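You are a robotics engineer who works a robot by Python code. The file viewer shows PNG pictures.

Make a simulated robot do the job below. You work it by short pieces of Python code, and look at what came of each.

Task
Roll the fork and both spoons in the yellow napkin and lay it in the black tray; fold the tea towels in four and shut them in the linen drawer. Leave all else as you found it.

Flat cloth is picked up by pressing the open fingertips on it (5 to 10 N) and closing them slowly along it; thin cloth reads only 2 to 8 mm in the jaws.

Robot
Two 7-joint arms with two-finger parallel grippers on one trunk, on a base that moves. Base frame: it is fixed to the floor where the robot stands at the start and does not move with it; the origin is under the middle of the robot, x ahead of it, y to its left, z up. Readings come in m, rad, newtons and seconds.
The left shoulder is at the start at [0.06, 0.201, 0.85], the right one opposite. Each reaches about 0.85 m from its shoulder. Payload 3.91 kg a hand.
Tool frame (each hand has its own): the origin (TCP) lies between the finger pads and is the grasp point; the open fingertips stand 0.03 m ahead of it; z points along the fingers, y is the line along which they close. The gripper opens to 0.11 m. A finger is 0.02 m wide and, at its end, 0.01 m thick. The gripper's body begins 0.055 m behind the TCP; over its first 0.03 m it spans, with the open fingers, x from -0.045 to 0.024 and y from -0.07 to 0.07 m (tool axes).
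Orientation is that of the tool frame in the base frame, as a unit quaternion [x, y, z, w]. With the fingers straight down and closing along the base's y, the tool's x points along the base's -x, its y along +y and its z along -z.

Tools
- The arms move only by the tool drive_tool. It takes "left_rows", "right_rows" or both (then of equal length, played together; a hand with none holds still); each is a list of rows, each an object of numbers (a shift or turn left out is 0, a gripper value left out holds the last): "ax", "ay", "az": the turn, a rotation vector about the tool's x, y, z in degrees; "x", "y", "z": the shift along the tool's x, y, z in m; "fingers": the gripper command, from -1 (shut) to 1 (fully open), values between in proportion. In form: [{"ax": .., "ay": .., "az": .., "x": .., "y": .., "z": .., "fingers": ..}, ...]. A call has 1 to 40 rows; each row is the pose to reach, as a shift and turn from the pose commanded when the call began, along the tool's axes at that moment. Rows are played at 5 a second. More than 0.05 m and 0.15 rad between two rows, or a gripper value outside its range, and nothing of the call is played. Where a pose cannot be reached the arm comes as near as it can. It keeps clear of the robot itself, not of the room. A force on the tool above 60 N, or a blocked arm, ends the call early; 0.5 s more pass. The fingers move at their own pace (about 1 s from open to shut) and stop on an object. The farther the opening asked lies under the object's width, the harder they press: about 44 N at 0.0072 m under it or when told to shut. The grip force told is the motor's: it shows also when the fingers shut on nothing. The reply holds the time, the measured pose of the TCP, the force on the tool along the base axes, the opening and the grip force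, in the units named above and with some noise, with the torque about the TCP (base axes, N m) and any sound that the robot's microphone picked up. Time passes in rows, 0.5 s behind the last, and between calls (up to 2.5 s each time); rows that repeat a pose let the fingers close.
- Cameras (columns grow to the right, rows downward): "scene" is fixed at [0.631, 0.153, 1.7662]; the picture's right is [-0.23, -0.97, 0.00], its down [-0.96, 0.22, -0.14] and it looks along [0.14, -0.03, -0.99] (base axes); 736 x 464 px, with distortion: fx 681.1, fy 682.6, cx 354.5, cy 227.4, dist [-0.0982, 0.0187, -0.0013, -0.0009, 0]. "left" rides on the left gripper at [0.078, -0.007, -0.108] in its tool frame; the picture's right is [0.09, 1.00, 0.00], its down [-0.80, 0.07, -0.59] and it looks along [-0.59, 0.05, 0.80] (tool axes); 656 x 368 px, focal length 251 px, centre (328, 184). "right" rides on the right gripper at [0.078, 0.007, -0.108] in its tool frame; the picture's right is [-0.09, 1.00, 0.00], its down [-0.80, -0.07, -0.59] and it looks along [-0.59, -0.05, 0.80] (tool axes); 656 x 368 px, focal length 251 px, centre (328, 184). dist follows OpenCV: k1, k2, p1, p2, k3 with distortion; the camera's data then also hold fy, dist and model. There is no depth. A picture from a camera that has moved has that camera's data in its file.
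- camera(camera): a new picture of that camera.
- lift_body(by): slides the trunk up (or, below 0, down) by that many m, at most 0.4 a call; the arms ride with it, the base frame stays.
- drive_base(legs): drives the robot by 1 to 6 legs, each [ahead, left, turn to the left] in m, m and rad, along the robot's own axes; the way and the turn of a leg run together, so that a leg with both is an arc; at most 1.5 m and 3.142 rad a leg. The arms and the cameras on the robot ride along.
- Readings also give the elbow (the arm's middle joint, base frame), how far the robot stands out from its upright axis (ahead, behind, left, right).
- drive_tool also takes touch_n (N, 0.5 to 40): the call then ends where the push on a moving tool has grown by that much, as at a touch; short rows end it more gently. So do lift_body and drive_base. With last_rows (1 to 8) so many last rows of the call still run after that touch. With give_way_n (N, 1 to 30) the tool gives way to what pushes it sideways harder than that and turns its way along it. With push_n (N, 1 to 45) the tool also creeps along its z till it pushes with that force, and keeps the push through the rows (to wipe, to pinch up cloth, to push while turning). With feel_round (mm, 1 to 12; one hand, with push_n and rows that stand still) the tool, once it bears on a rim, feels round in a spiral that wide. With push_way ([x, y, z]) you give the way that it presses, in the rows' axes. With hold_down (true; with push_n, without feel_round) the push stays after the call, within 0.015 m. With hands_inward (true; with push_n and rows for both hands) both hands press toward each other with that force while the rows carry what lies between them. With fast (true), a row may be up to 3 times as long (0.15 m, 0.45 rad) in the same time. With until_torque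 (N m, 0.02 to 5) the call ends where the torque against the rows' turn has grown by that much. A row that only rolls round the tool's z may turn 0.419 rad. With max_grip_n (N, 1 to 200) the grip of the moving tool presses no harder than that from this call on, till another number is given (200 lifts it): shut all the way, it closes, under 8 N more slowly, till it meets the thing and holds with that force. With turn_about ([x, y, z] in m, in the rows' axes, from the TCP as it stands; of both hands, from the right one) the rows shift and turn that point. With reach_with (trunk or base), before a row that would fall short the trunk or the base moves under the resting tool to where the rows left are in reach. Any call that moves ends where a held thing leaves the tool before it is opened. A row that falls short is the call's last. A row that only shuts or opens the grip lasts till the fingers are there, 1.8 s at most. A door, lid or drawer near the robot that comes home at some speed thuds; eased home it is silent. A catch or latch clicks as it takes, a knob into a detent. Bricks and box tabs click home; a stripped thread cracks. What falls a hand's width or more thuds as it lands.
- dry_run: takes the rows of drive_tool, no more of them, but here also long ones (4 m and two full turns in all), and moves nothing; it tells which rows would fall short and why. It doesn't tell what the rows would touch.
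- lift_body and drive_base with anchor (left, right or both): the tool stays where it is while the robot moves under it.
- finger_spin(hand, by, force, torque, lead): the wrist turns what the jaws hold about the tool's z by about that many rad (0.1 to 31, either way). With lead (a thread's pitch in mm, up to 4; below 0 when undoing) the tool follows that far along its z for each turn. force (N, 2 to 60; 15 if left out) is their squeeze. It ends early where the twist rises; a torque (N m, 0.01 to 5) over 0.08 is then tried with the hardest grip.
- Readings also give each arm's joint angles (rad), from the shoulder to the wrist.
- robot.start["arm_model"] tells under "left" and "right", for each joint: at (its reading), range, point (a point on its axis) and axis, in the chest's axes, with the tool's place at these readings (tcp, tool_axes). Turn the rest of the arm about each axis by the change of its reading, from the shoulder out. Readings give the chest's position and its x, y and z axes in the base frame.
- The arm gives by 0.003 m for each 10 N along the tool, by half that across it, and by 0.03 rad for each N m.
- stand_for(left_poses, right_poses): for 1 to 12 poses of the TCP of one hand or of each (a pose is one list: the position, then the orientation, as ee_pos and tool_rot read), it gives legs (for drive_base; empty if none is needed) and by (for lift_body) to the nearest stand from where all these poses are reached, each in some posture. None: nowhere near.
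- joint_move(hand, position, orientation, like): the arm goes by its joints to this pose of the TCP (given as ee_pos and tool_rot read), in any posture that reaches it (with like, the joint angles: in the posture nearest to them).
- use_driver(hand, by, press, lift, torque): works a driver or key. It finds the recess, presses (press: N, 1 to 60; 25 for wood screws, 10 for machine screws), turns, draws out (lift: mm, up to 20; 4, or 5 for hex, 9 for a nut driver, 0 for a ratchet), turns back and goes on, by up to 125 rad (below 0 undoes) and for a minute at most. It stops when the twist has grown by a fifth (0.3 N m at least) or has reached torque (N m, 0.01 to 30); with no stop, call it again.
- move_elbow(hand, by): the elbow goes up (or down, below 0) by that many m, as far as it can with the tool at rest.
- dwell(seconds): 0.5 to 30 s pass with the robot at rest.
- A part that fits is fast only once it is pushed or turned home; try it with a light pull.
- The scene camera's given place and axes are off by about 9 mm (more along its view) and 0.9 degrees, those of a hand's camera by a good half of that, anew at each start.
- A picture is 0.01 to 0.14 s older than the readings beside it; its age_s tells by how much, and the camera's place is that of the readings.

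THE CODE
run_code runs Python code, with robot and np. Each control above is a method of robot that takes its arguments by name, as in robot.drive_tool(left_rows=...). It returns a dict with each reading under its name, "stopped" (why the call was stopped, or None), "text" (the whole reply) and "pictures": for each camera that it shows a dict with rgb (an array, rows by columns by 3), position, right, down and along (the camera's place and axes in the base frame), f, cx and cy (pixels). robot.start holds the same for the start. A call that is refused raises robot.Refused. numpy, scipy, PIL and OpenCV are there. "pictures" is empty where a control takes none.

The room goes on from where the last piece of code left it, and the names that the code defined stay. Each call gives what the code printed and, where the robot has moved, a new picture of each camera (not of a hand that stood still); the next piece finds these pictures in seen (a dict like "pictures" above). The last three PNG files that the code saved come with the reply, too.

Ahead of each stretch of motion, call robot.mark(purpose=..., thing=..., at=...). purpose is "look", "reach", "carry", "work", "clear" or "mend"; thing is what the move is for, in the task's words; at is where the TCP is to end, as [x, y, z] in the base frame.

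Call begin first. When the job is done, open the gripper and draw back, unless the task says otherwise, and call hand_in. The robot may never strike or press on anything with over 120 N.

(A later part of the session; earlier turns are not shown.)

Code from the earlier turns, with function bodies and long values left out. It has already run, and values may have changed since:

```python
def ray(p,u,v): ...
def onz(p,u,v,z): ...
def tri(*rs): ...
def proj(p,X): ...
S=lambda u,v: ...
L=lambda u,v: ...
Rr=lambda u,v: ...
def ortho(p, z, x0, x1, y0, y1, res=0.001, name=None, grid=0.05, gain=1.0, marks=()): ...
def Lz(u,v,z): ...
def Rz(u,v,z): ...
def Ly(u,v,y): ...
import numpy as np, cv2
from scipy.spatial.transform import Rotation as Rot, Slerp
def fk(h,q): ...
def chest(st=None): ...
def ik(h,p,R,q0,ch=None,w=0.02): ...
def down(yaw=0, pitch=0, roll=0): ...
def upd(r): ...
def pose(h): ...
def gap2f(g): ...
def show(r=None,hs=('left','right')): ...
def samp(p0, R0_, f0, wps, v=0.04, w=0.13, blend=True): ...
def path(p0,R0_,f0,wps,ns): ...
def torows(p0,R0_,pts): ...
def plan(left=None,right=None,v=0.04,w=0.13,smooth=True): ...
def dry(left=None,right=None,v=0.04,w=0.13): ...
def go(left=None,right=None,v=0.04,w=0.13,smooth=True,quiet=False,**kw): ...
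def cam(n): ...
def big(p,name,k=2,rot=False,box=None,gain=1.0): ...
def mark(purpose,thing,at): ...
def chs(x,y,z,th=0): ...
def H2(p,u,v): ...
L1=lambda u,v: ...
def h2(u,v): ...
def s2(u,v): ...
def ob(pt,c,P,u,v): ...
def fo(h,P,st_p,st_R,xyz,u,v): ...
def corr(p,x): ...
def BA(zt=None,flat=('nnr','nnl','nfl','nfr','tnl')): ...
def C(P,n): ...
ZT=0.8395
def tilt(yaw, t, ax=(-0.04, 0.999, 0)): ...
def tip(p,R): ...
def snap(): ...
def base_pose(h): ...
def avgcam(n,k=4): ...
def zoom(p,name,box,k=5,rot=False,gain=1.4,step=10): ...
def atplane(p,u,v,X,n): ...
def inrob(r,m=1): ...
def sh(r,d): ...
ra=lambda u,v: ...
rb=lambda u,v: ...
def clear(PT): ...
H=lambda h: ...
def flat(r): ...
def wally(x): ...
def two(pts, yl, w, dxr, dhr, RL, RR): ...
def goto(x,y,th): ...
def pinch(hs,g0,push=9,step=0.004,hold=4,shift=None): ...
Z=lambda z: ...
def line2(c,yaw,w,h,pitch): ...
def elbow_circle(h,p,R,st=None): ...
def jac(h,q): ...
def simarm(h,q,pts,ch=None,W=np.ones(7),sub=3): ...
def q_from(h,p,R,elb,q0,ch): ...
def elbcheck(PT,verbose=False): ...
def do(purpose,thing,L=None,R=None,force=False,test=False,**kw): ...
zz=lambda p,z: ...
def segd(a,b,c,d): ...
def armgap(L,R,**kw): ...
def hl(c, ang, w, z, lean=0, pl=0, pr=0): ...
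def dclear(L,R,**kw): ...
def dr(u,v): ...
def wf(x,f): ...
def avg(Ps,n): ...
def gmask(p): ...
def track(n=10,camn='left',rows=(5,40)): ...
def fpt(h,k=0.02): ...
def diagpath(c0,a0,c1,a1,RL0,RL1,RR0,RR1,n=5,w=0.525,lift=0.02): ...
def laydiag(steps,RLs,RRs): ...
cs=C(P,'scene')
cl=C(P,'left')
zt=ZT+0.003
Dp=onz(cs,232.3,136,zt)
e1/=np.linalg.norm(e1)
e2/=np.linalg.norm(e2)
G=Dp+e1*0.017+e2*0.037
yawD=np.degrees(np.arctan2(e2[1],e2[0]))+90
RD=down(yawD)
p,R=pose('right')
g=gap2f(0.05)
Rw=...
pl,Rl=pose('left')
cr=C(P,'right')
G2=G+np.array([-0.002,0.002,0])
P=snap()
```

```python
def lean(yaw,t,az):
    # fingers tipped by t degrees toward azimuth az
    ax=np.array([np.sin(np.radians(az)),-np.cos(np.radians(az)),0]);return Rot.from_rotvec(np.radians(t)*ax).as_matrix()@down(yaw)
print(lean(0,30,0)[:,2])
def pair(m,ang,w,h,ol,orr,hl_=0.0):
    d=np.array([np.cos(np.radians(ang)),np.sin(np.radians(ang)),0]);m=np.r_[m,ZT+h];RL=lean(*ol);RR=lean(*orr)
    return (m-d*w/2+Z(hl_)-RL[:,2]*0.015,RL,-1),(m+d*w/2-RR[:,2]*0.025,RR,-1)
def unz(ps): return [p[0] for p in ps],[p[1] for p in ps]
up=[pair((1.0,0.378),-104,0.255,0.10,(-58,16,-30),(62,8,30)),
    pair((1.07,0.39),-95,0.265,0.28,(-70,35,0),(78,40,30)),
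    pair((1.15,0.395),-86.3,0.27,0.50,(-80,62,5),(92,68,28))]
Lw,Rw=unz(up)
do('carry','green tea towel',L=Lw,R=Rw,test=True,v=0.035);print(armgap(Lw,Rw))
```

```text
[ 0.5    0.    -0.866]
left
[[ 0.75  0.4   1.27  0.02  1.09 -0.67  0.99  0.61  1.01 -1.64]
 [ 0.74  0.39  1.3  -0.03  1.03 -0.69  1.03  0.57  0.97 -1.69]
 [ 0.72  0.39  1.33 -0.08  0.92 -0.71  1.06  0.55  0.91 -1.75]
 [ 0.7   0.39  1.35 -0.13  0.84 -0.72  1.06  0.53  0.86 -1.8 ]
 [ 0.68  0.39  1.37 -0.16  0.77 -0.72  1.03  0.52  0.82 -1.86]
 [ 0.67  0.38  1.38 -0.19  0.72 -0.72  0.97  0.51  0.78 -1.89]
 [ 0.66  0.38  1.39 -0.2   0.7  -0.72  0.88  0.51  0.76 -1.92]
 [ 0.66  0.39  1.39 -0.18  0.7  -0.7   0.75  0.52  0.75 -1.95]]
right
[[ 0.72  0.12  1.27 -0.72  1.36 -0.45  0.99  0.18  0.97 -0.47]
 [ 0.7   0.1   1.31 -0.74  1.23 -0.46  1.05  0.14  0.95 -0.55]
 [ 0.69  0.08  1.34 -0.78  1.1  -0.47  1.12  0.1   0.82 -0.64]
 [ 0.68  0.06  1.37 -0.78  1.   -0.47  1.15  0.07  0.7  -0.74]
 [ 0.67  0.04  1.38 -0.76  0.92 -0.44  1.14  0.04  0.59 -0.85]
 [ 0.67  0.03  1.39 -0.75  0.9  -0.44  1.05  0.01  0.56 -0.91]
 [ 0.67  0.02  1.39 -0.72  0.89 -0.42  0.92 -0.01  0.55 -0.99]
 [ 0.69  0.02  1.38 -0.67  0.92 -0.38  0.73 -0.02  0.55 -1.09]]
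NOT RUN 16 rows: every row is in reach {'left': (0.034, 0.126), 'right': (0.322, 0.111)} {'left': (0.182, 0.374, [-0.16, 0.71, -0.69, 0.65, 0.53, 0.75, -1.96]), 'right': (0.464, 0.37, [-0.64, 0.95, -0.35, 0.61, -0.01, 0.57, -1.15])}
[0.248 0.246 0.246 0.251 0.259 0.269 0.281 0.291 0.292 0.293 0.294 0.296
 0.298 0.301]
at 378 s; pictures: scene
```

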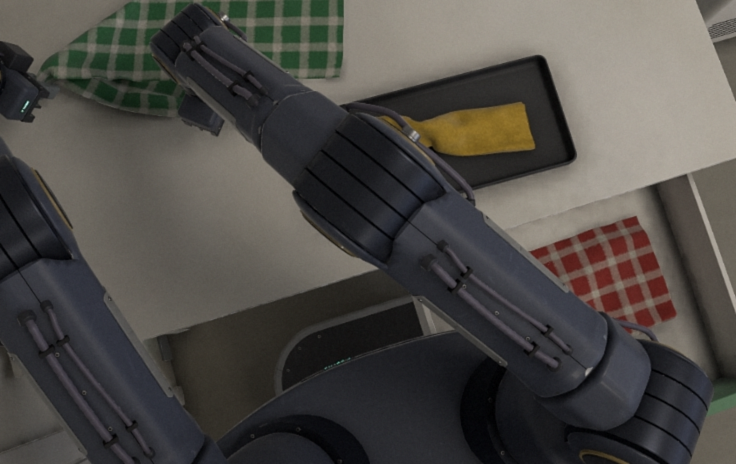

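```python
up=[pair((1.0,0.378),-104,0.255,0.10,(-58,16,-30),(62,8,30)),
    pair((1.075,0.388),-95,0.265,0.28,(-70,37,3),(78,42,30)),
    pair((1.17,0.395),-86.3,0.27,0.51,(-80,68,8),(92,75,28))]
def my(x,y0=0.38): return (x,y0+(x-1.17)*0.0647)
laysteps=[pair(my(1.165),-86.3,0.30,0.45,(-81,62,8),(92,68,28)),
     pair(my(1.06),-86.3,0.30,0.345,(-83,40,6),(93,48,25)),
     pair(my(0.93),-86.3,0.30,0.225,(-85,15,4),(93.7,25,20)),
     pair(my(0.80),-86.3,0.30,0.10,(-86,0,4),(93.7,5,10)),
     pair(my(0.705),-86.3,0.30,0.02,(-86,-12,4),(93.7,-8,4))]
Lw,Rw=unz(up+laysteps)
do('carry','green tea towel',L=Lw,R=Rw,test=True,v=0.04);print(armgap(Lw,Rw))
```

```text
left
[[ 0.75  0.4   1.27  0.02  1.09 -0.67  0.99  0.61  1.01 -1.64]
 [ 0.74  0.39  1.3  -0.03  1.03 -0.69  1.03  0.57  0.97 -1.69]
 [ 0.72  0.39  1.33 -0.09  0.92 -0.71  1.07  0.55  0.89 -1.75]
 [ 0.7   0.38  1.35 -0.14  0.84 -0.73  1.08  0.53  0.81 -1.8 ]
 [ 0.68  0.38  1.37 -0.18  0.77 -0.73  1.06  0.51  0.75 -1.86]
 [ 0.67  0.38  1.38 -0.21  0.73 -0.73  1.    0.5   0.69 -1.89]
 [ 0.67  0.38  1.39 -0.22  0.71 -0.73  0.9   0.5   0.65 -1.92]
 [ 0.67  0.38  1.38 -0.2   0.72 -0.71  0.75  0.52  0.62 -1.96]
 [ 0.67  0.38  1.38 -0.18  0.74 -0.69  0.72  0.52  0.6  -2.  ]
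 [ 0.66  0.38  1.39 -0.22  0.69 -0.7   0.9   0.49  0.62 -2.03]
 [ 0.64  0.38  1.41 -0.27  0.62 -0.75  1.1   0.42  0.7  -2.04]
 [ 0.63  0.38  1.41 -0.31  0.57 -0.79  1.25  0.36  0.77 -2.05]
 [ 0.62  0.38  1.42 -0.34  0.55 -0.83  1.39  0.3   0.82 -2.06]
 [ 0.62  0.37  1.42 -0.34  0.56 -0.85  1.51  0.25  0.87 -2.07]
 [ 0.62  0.38  1.42 -0.33  0.56 -0.86  1.67  0.22  0.8  -2.11]
 [ 0.63  0.38  1.41 -0.28  0.59 -0.86  1.82  0.22  0.72 -2.16]
 [ 0.65  0.39  1.4  -0.22  0.65 -0.84  1.92  0.22  0.64 -2.21]
 [ 0.67  0.39  1.38 -0.14  0.73 -0.81  2.    0.23  0.57 -2.24]]
right
[[ 0.72  0.12  1.27 -0.72  1.36 -0.45  0.99  0.18  0.97 -0.47]
 [ 0.7   0.1   1.31 -0.74  1.23 -0.46  1.05  0.14  0.95 -0.55]
 [ 0.69  0.08  1.35 -0.78  1.1  -0.47  1.13  0.1   0.81 -0.64]
 [ 0.68  0.06  1.37 -0.78  1.   -0.47  1.16  0.07  0.66 -0.74]
 [ 0.67  0.03  1.38 -0.75  0.92 -0.43  1.16  0.04  0.53 -0.86]
 [ 0.67  0.03  1.39 -0.74  0.89 -0.43  1.07  0.01  0.48 -0.92]
 [ 0.68  0.02  1.39 -0.7   0.9  -0.41  0.94 -0.01  0.43 -1.  ]
 [ 0.69  0.02  1.37 -0.64  0.93 -0.35  0.74 -0.02  0.41 -1.11]
 [ 0.7   0.01  1.37 -0.58  0.94 -0.28  0.71 -0.02  0.4  -1.2 ]
 [ 0.69 -0.    1.39 -0.61  0.86 -0.32  0.93 -0.04  0.41 -1.18]
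 [ 0.66  0.    1.4  -0.72  0.8  -0.41  1.13 -0.08  0.47 -1.1 ]
 [ 0.64  0.01  1.41 -0.82  0.78 -0.47  1.29 -0.1   0.53 -1.04]
 [ 0.63  0.02  1.42 -0.89  0.77 -0.49  1.41 -0.11  0.6  -0.99]
 [ 0.62  0.03  1.42 -0.93  0.79 -0.49  1.51 -0.11  0.66 -0.95]
 [ 0.62  0.04  1.41 -0.96  0.82 -0.47  1.62 -0.08  0.68 -0.92]
 [ 0.62  0.06  1.4  -0.96  0.88 -0.42  1.7  -0.04  0.68 -0.89]
 [ 0.63  0.07  1.39 -0.94  0.94 -0.36  1.77  0.01  0.66 -0.89]
 [ 0.65  0.08  1.37 -0.91  1.01 -0.28  1.83  0.07  0.61 -0.89]]
NOT RUN 36 rows: every row is in reach {'left': (0.033, 0.073), 'right': (0.322, 0.088)} {'left': (0.181, 0.374, [-0.1, 0.78, -0.79, 2.03, 0.23, 0.53, -2.26]), 'right': (0.464, 0.37, [-0.89, 1.06, -0.24, 1.86, 0.09, 0.59, -0.9])}
[0.248 0.246 0.246 0.25  0.256 0.263 0.272 0.282 0.289 0.29  0.29  0.291
 0.292 0.294 0.295 0.301 0.312 0.323 0.325 0.324 0.323 0.321 0.319 0.315
 0.308 0.3   0.292 0.289 0.285 0.282 0.279 0.275 0.276 0.277 0.278 0.279]
at 378 s; pictures: scene
```

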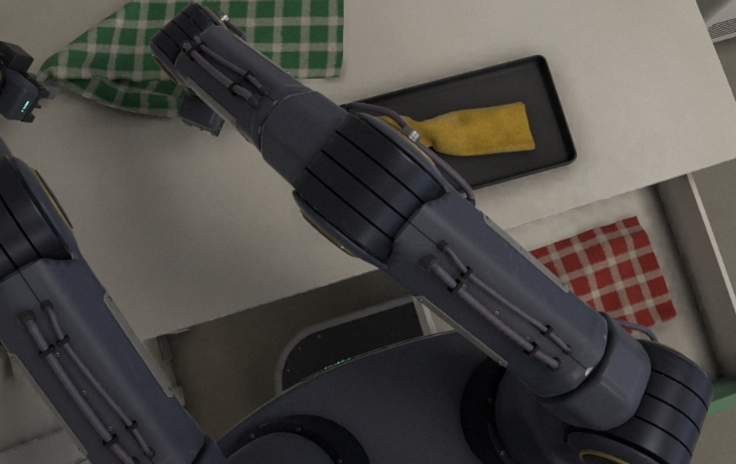

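```python
Lw,Rw=unz(up)
r=do('carry','green tea towel',L=Lw,R=Rw,v=0.035)
P=snap();big(P['left'],'l.png',2,rot=True,gain=1.4);big(P['right'],'r.png',2,rot=True,gain=1.4)
```

```text
16 rows, clearance {'left': (0.04, 0.126), 'right': (0.322, 0.111)} {'left': (0.182, 0.374, [-0.17, 0.74, -0.69, 0.65, 0.53, 0.61, -1.97]), 'right': (0.464, 0.37, [-0.6, 0.97, -0.3, 0.61, -0.02, 0.42, -1.17])}
stopped: None | t 382.6
   left joints allow a turn about the tool's z of: [1.222, -5.061] / right joints allow a turn about the tool's z of: [4.538, -2.094] / stops so far: 1
left p [1.1478, 0.5251, 1.3553] z [ 0.92  0.13 -0.38] y [0.37 0.09 0.93] F [0.8, -1.3, -0.8] gap 0.0027 g 16.0 elb [0.671, 0.382, 1.379]
right p [1.1596, 0.2498, 1.3528] z [ 0.85  0.45 -0.27] y [-0.42  0.27 -0.87] F [-3.0, -2.3, -2.2] gap 0.003 g 8.7 elb [0.707, 0.015, 1.36]
at 383 s; pictures: scene, right, left, l.png, r.png
```

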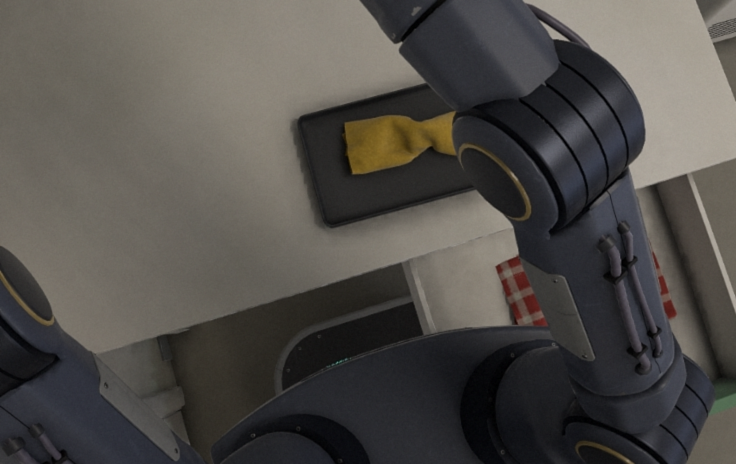

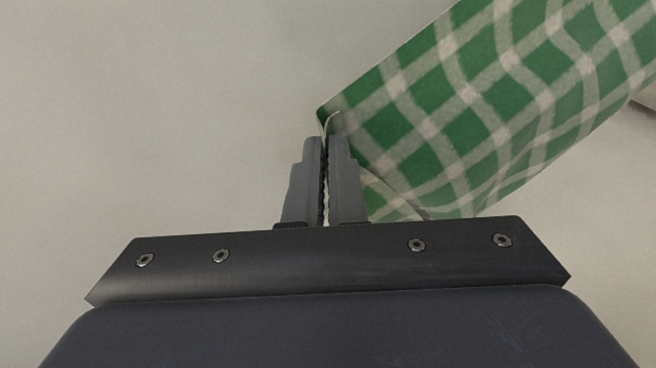

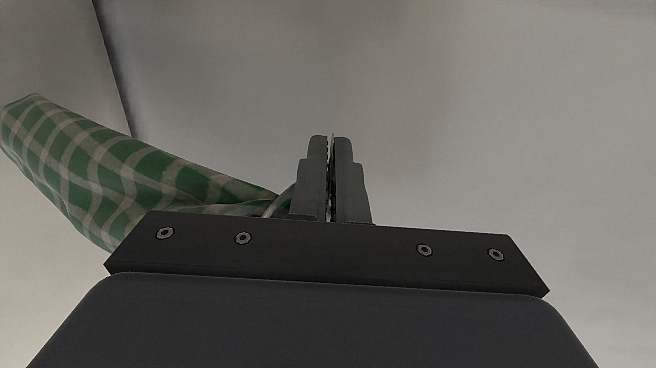

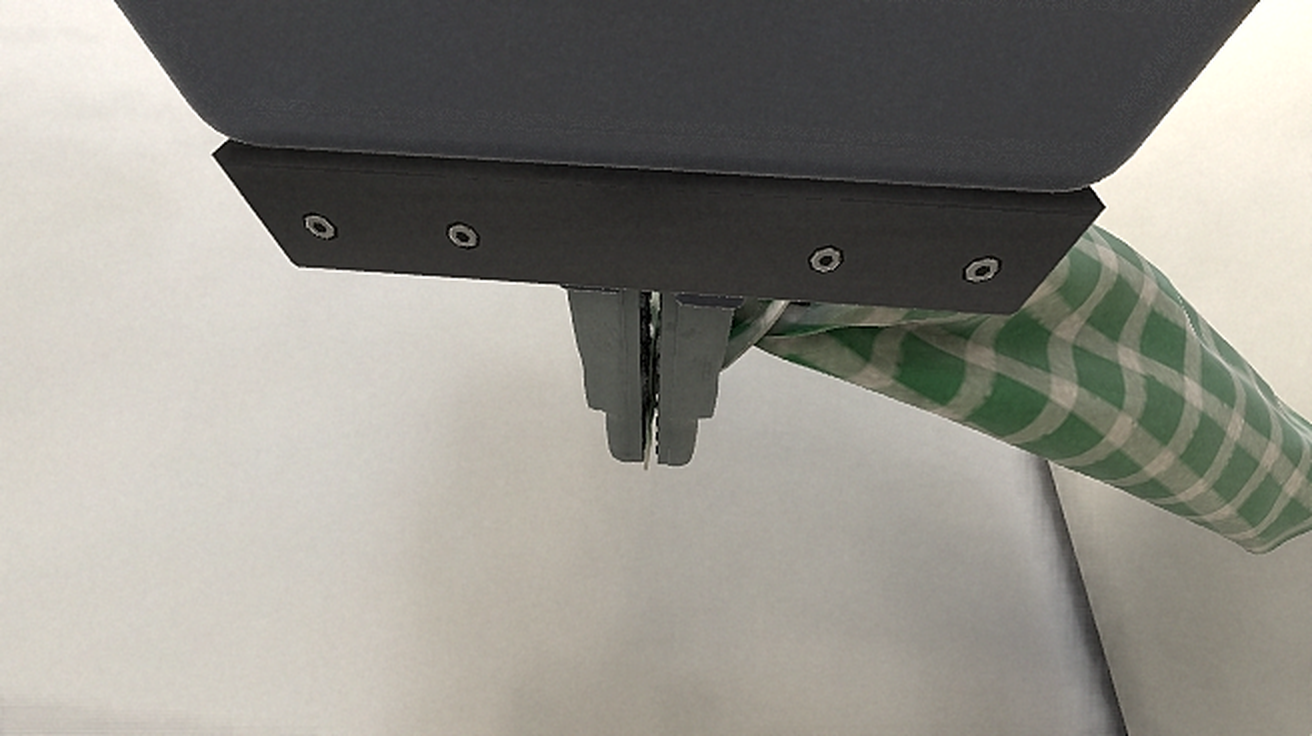

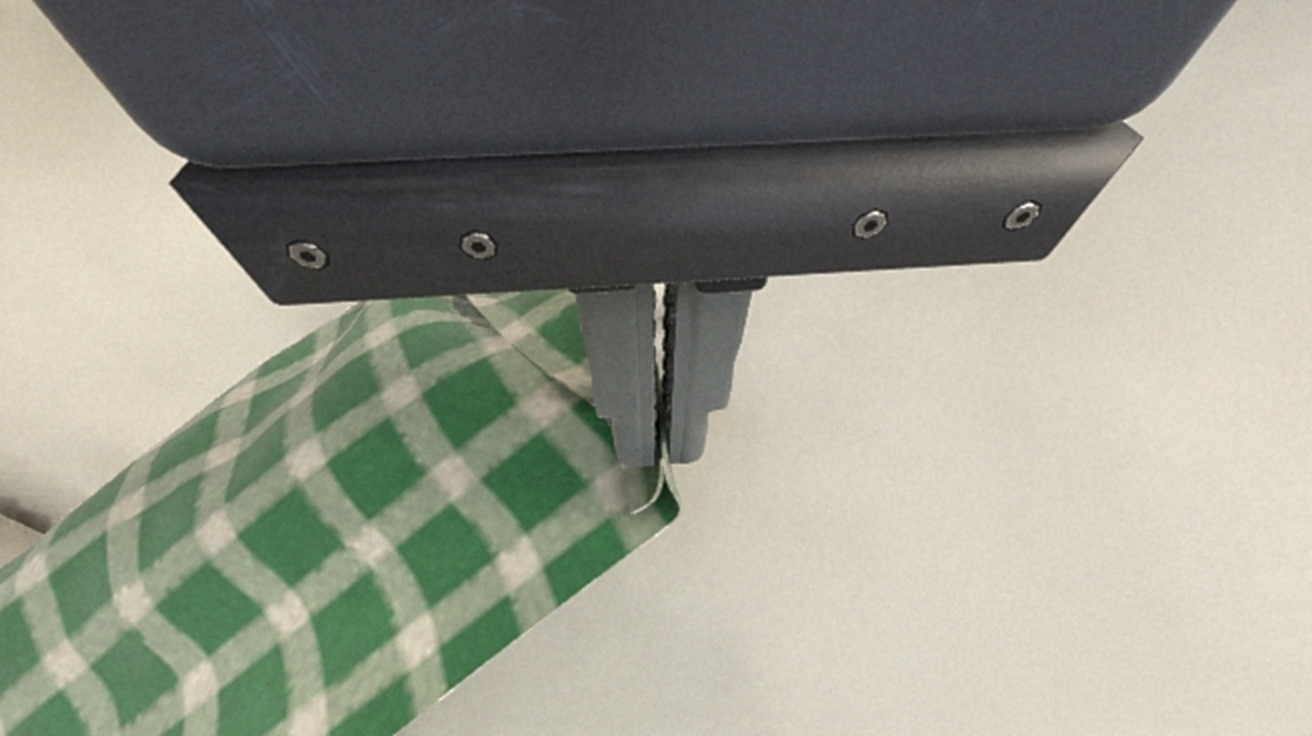

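```python
p,R=pose('right');d=np.array([0.064,-0.998,0])
r=do('work','green tea towel',R=[(p+d*0.065,R,-1)],v=0.005,touch_n=1.5)
print(np.linalg.norm(fpt('left',0.015)-fpt('right',0.025)),fpt('left',0.015),fpt('right',0.025))
P=snap();big(P['left'],'l.png',2,gain=1.4);big(P['right'],'r.png',2,gain=1.4)
```

```text
14 rows, clearance {'right': (0.384, 0.457)} {'right': (0.567, 0.46, [-0.47, 0.85, -0.16, 0.76, -0.02, 0.37, -1.31])}
stopped: stopped in row 11 (right hand): the force on the tool changed by as much as was asked; the commanded pose now lies on the row's line, as far along as the tool got | t 388.3
   right joints allow a turn about the tool's z of: [4.712, -2.094] / stops so far: 1 / stopped in row 11 (right hand): the force on the tool changed by as much as was asked; the commanded pose now lies on the row's line, as far along as the tool got
right p [1.1621, 0.2059, 1.353] z [ 0.85  0.45 -0.27] y [-0.42  0.28 -0.87] F [-3.1, -1.7, -2.1] gap 0.003 g 8.0 elb [0.703, -0.02, 1.376]
0.31094089361963684 [1.162  0.5274 1.3493] [1.1834 0.2172 1.3464]
at 389 s; pictures: scene, right, l.png, r.png
```

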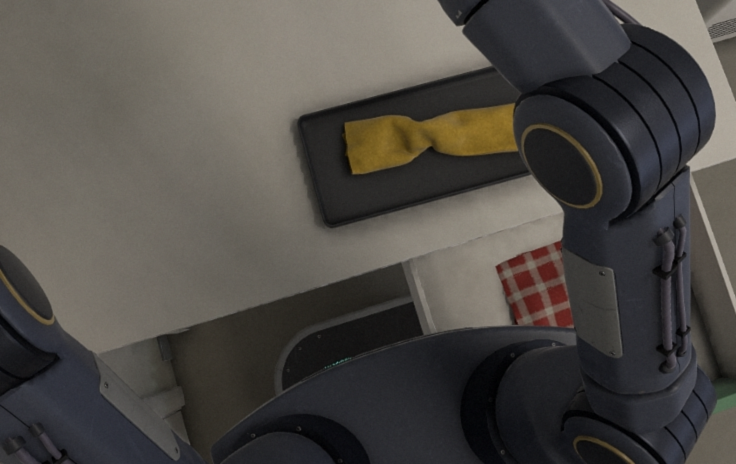

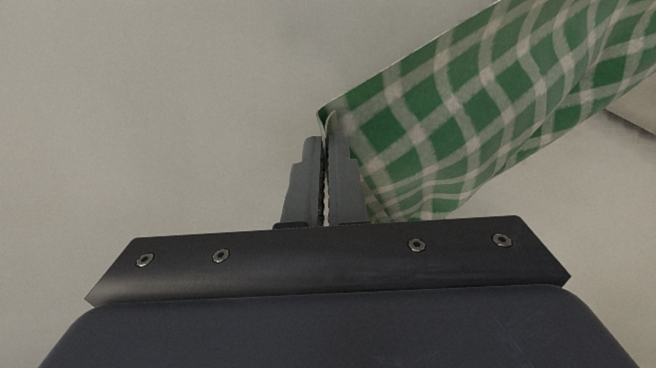

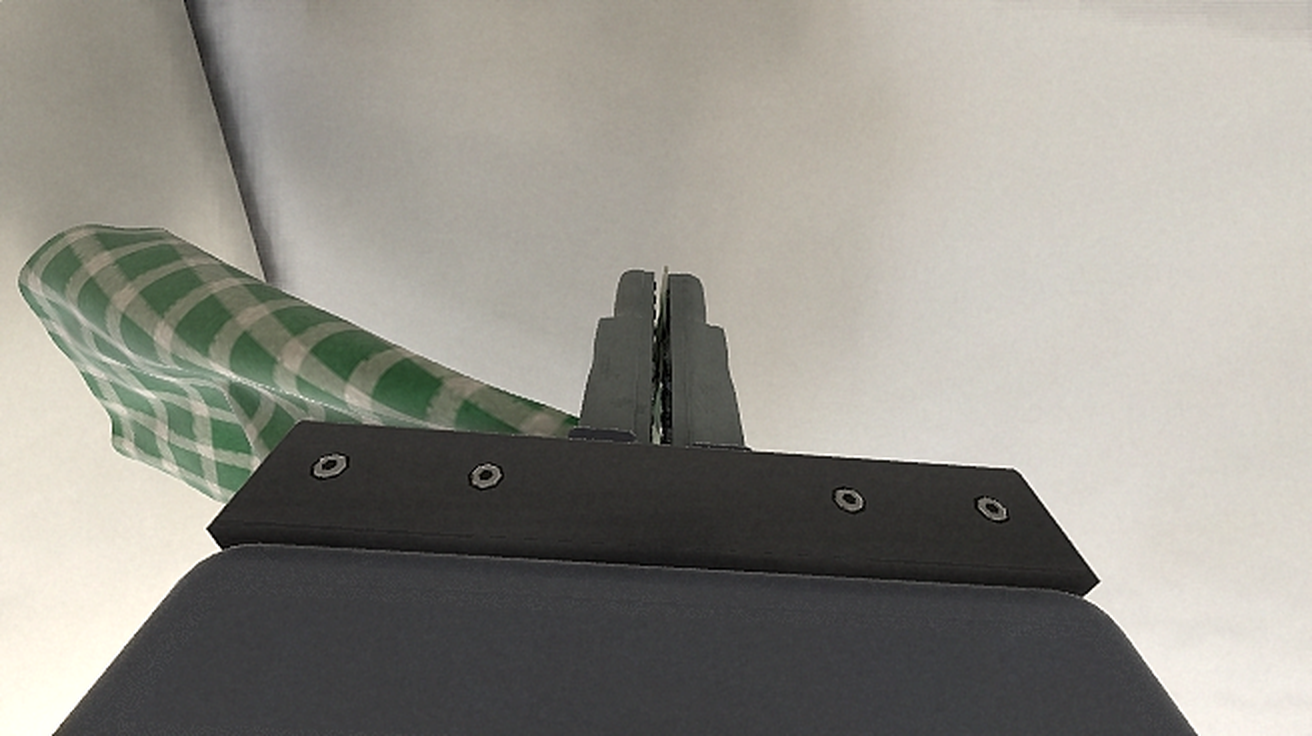

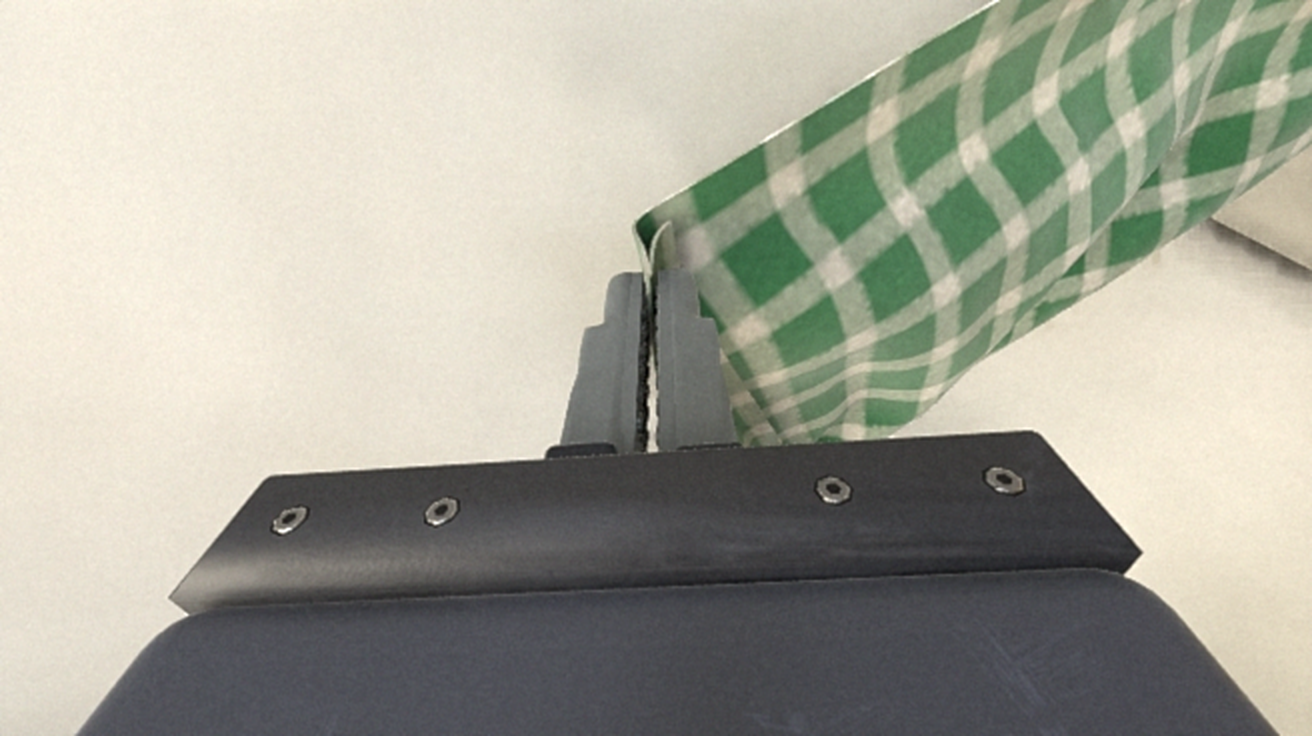

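```python
P=snap();cl=C(P,'left');print(cl['position'])
zoom(cl,'l.png',(0,90,200,270),6,gain=1.5)
for z in (0.86,0.89):
    print(z,[onz(cl,*uv,z).round(3)[:2].tolist() for uv in [(82,116),(40,113),(10,140),(28,170),(42,192),(57,224)]])
```

```text
[1.035  0.5868 1.3885]
0.86 [[1.292, 0.406], [1.241, 0.42], [1.199, 0.387], [1.204, 0.337], [1.208, 0.294], [1.209, 0.226]]
0.89 [[1.277, 0.416], [1.23, 0.429], [1.19, 0.399], [1.194, 0.351], [1.198, 0.311], [1.199, 0.246]]
at 390 s; pictures: l.png
```

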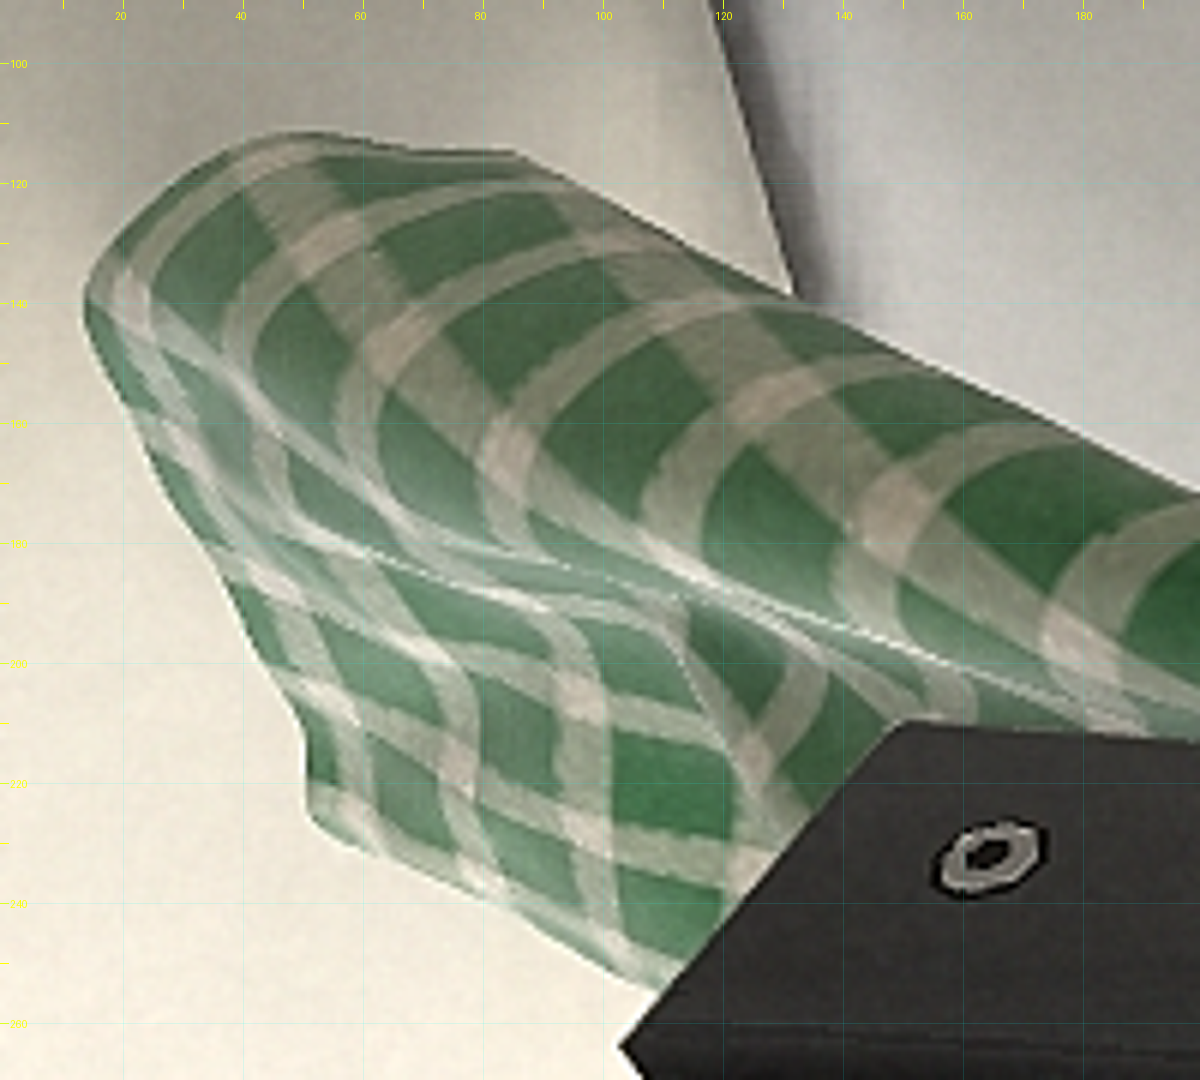

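```python
W=0.305
laysteps=[pair((1.165,0.374),-86.5,W,0.455,(-79,62,8),(92,68,28)),
     pair((1.06,0.373),-87,W,0.345,(-77,40,10),(93,48,25),0.004),
     pair((0.94,0.371),-87.5,W,0.225,(-74,17,25),(93,25,20),0.008),
     pair((0.82,0.369),-88,W,0.105,(-72,7,90),(92,5,10),0.012),
     pair((0.735,0.368),-88,W,0.022,(-72,10,140),(92,-6,4),0.014)]
Lw,Rw=unz(laysteps)
r=do('work','green tea towel',L=Lw,R=Rw,v=0.03)
P=snap();big(P['scene'],'s.png',2,gain=1.3);big(P['left'],'l.png',2,rot=True,gain=1.4);big(P['right'],'r.png',2,rot=True,gain=1.4)
```

```text
23 rows, clearance {'left': (0.033, 0.09), 'right': (0.371, 0.093)} {'left': (0.196, 0.469, [-0.21, 0.79, -0.89, 2.0, 0.23, 0.48, -1.97]), 'right': (0.484, 0.457, [-0.88, 1.08, -0.25, 1.77, 0.05, 0.62, -0.84])}
stopped: None | t 395.5
   left joints allow a turn about the tool's z of: [2.094, -2.967] / right joints allow a turn about the tool's z of: [4.538, -2.967] / stops so far: 1
left p [0.7317, 0.5193, 0.8905] z [-0.13  0.11 -0.98] y [ 0.94  0.32 -0.09] F [-0.1, -0.5, -0.6] gap 0.0027 g 15.3 elb [0.683, 0.371, 1.37]
right p [0.7439, 0.2146, 0.8862] z [-0.1  -0.01 -0.99] y [-0.99 -0.04  0.1 ] F [0.4, 0.2, -0.3] gap 0.0027 g 7.9 elb [0.659, 0.091, 1.357]
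at 396 s; pictures: scene, right, left, s.png, l.png, r.png
```

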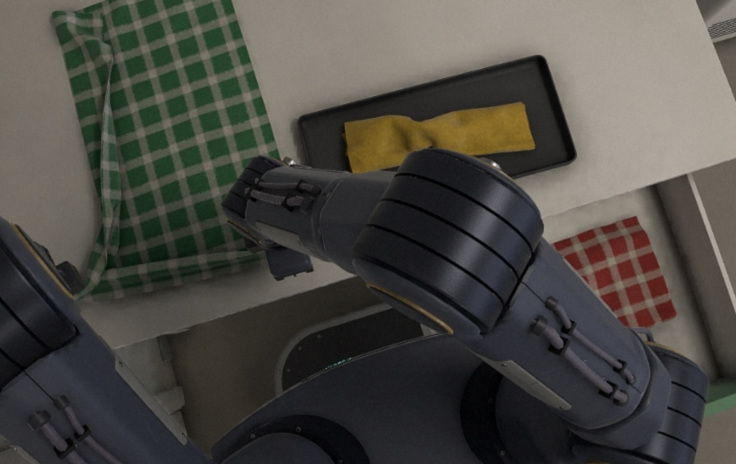

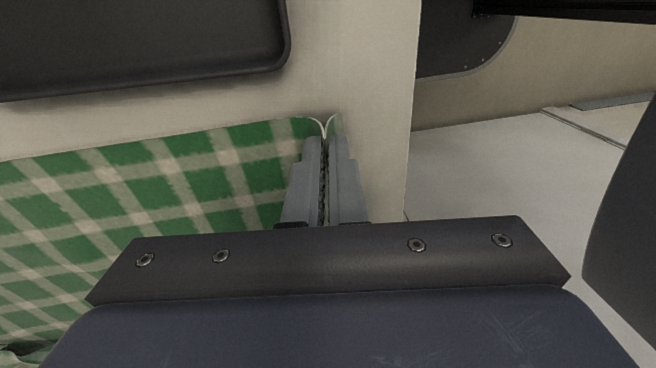

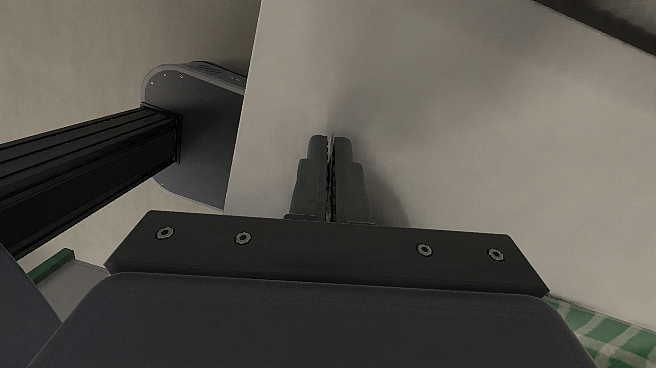

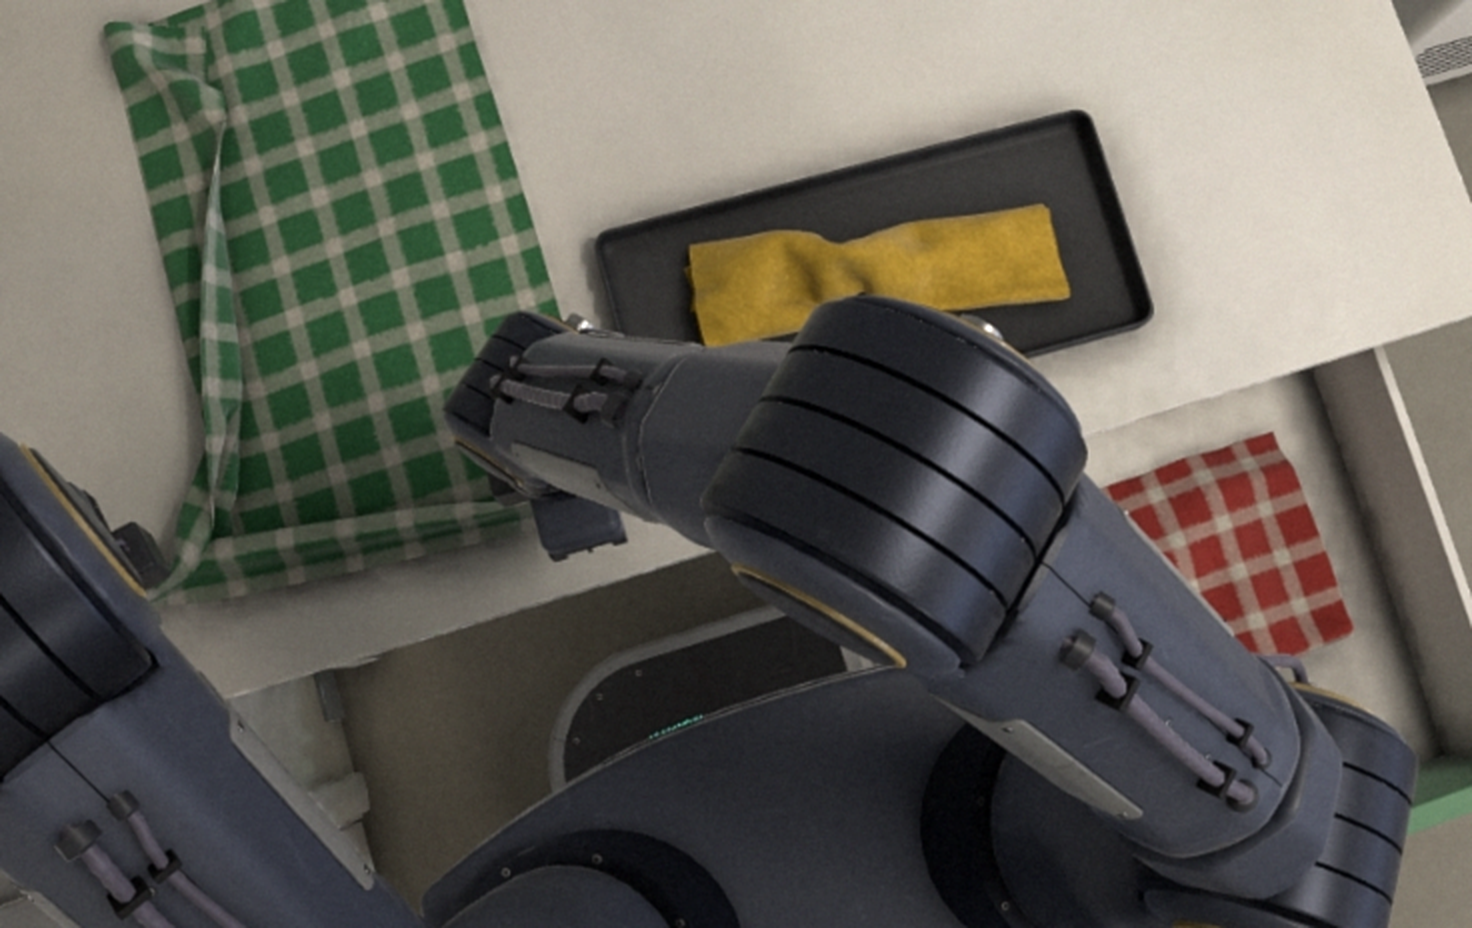

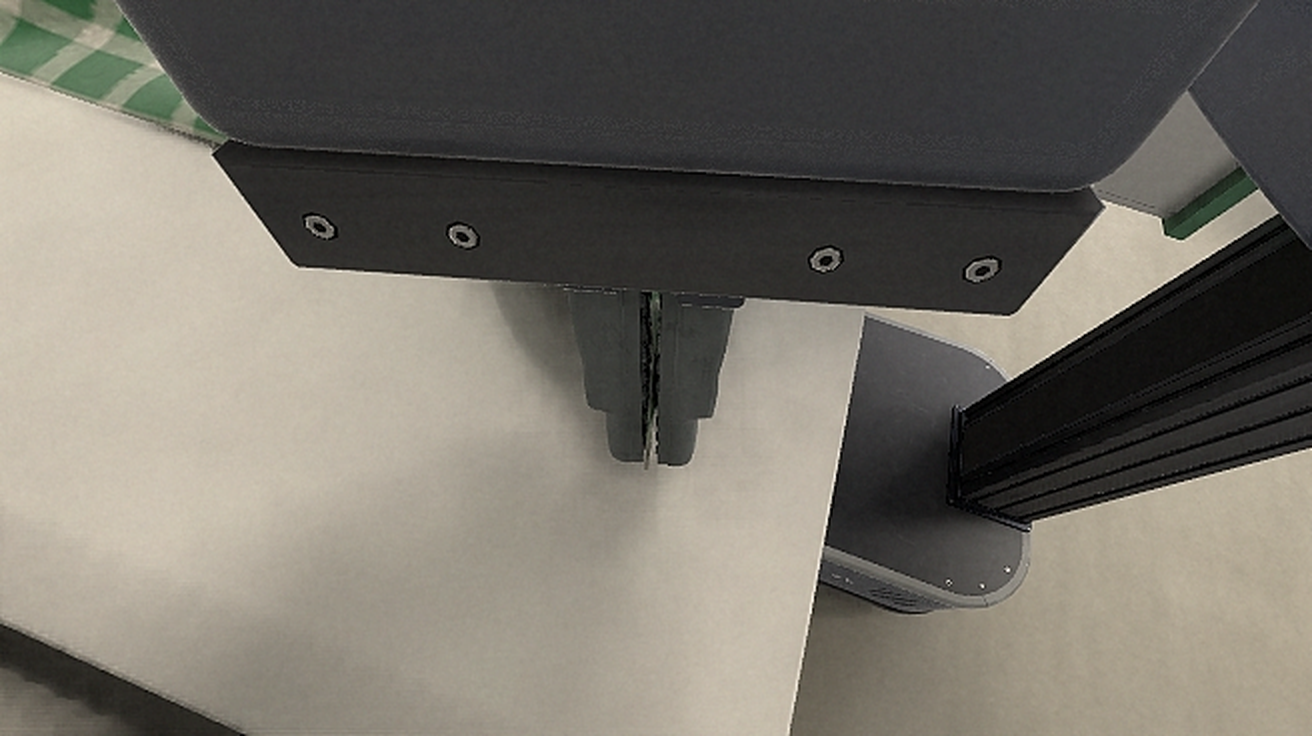

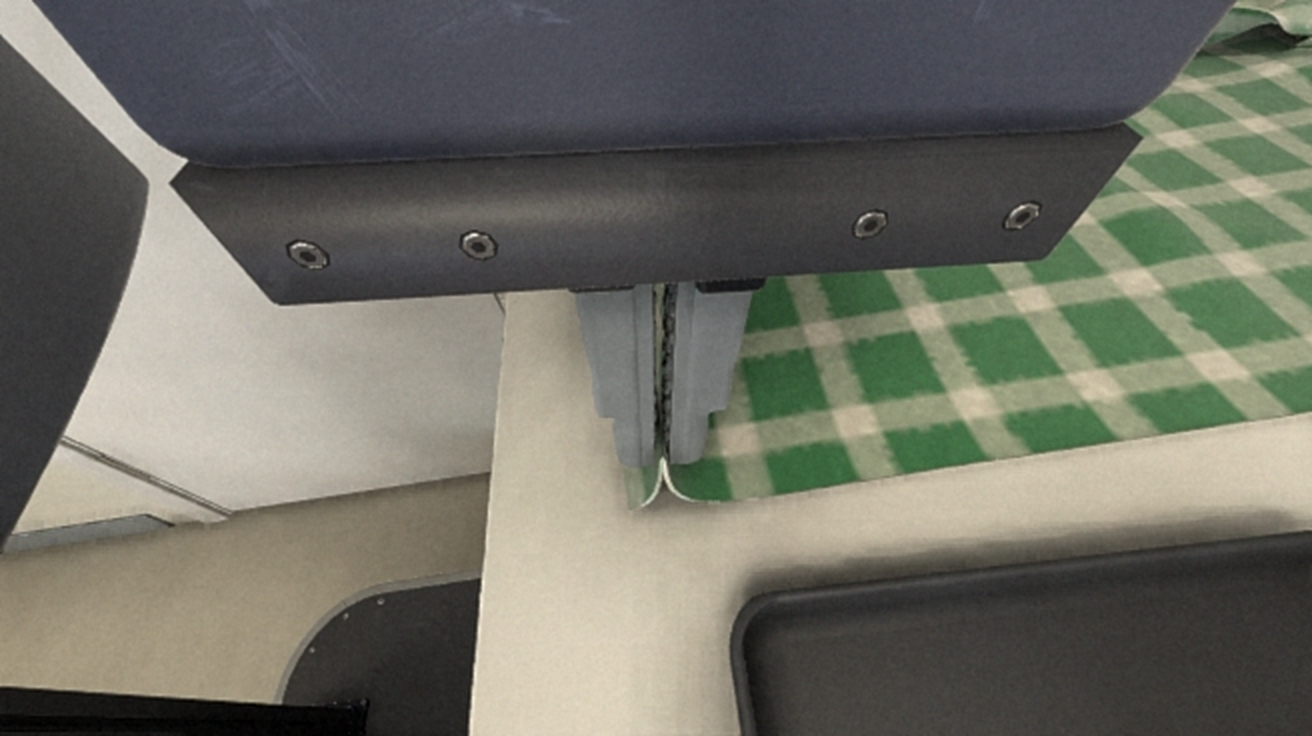

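```python
Ps=[snap() for i in range(4)];cs=avg(Ps,'scene')
ortho(cs,zt,0.68,1.16,0.16,0.58,0.00045,'o.png',gain=1.7)
zoom(cs,'s.png',(40,0,160,130),8,gain=1.8)
zoom(avg(Ps,'right'),'r.png',(0,300,120,368),8,rot=True,gain=1.8)
```

```text
at 396 s; pictures: o.png, s.png, r.png
```

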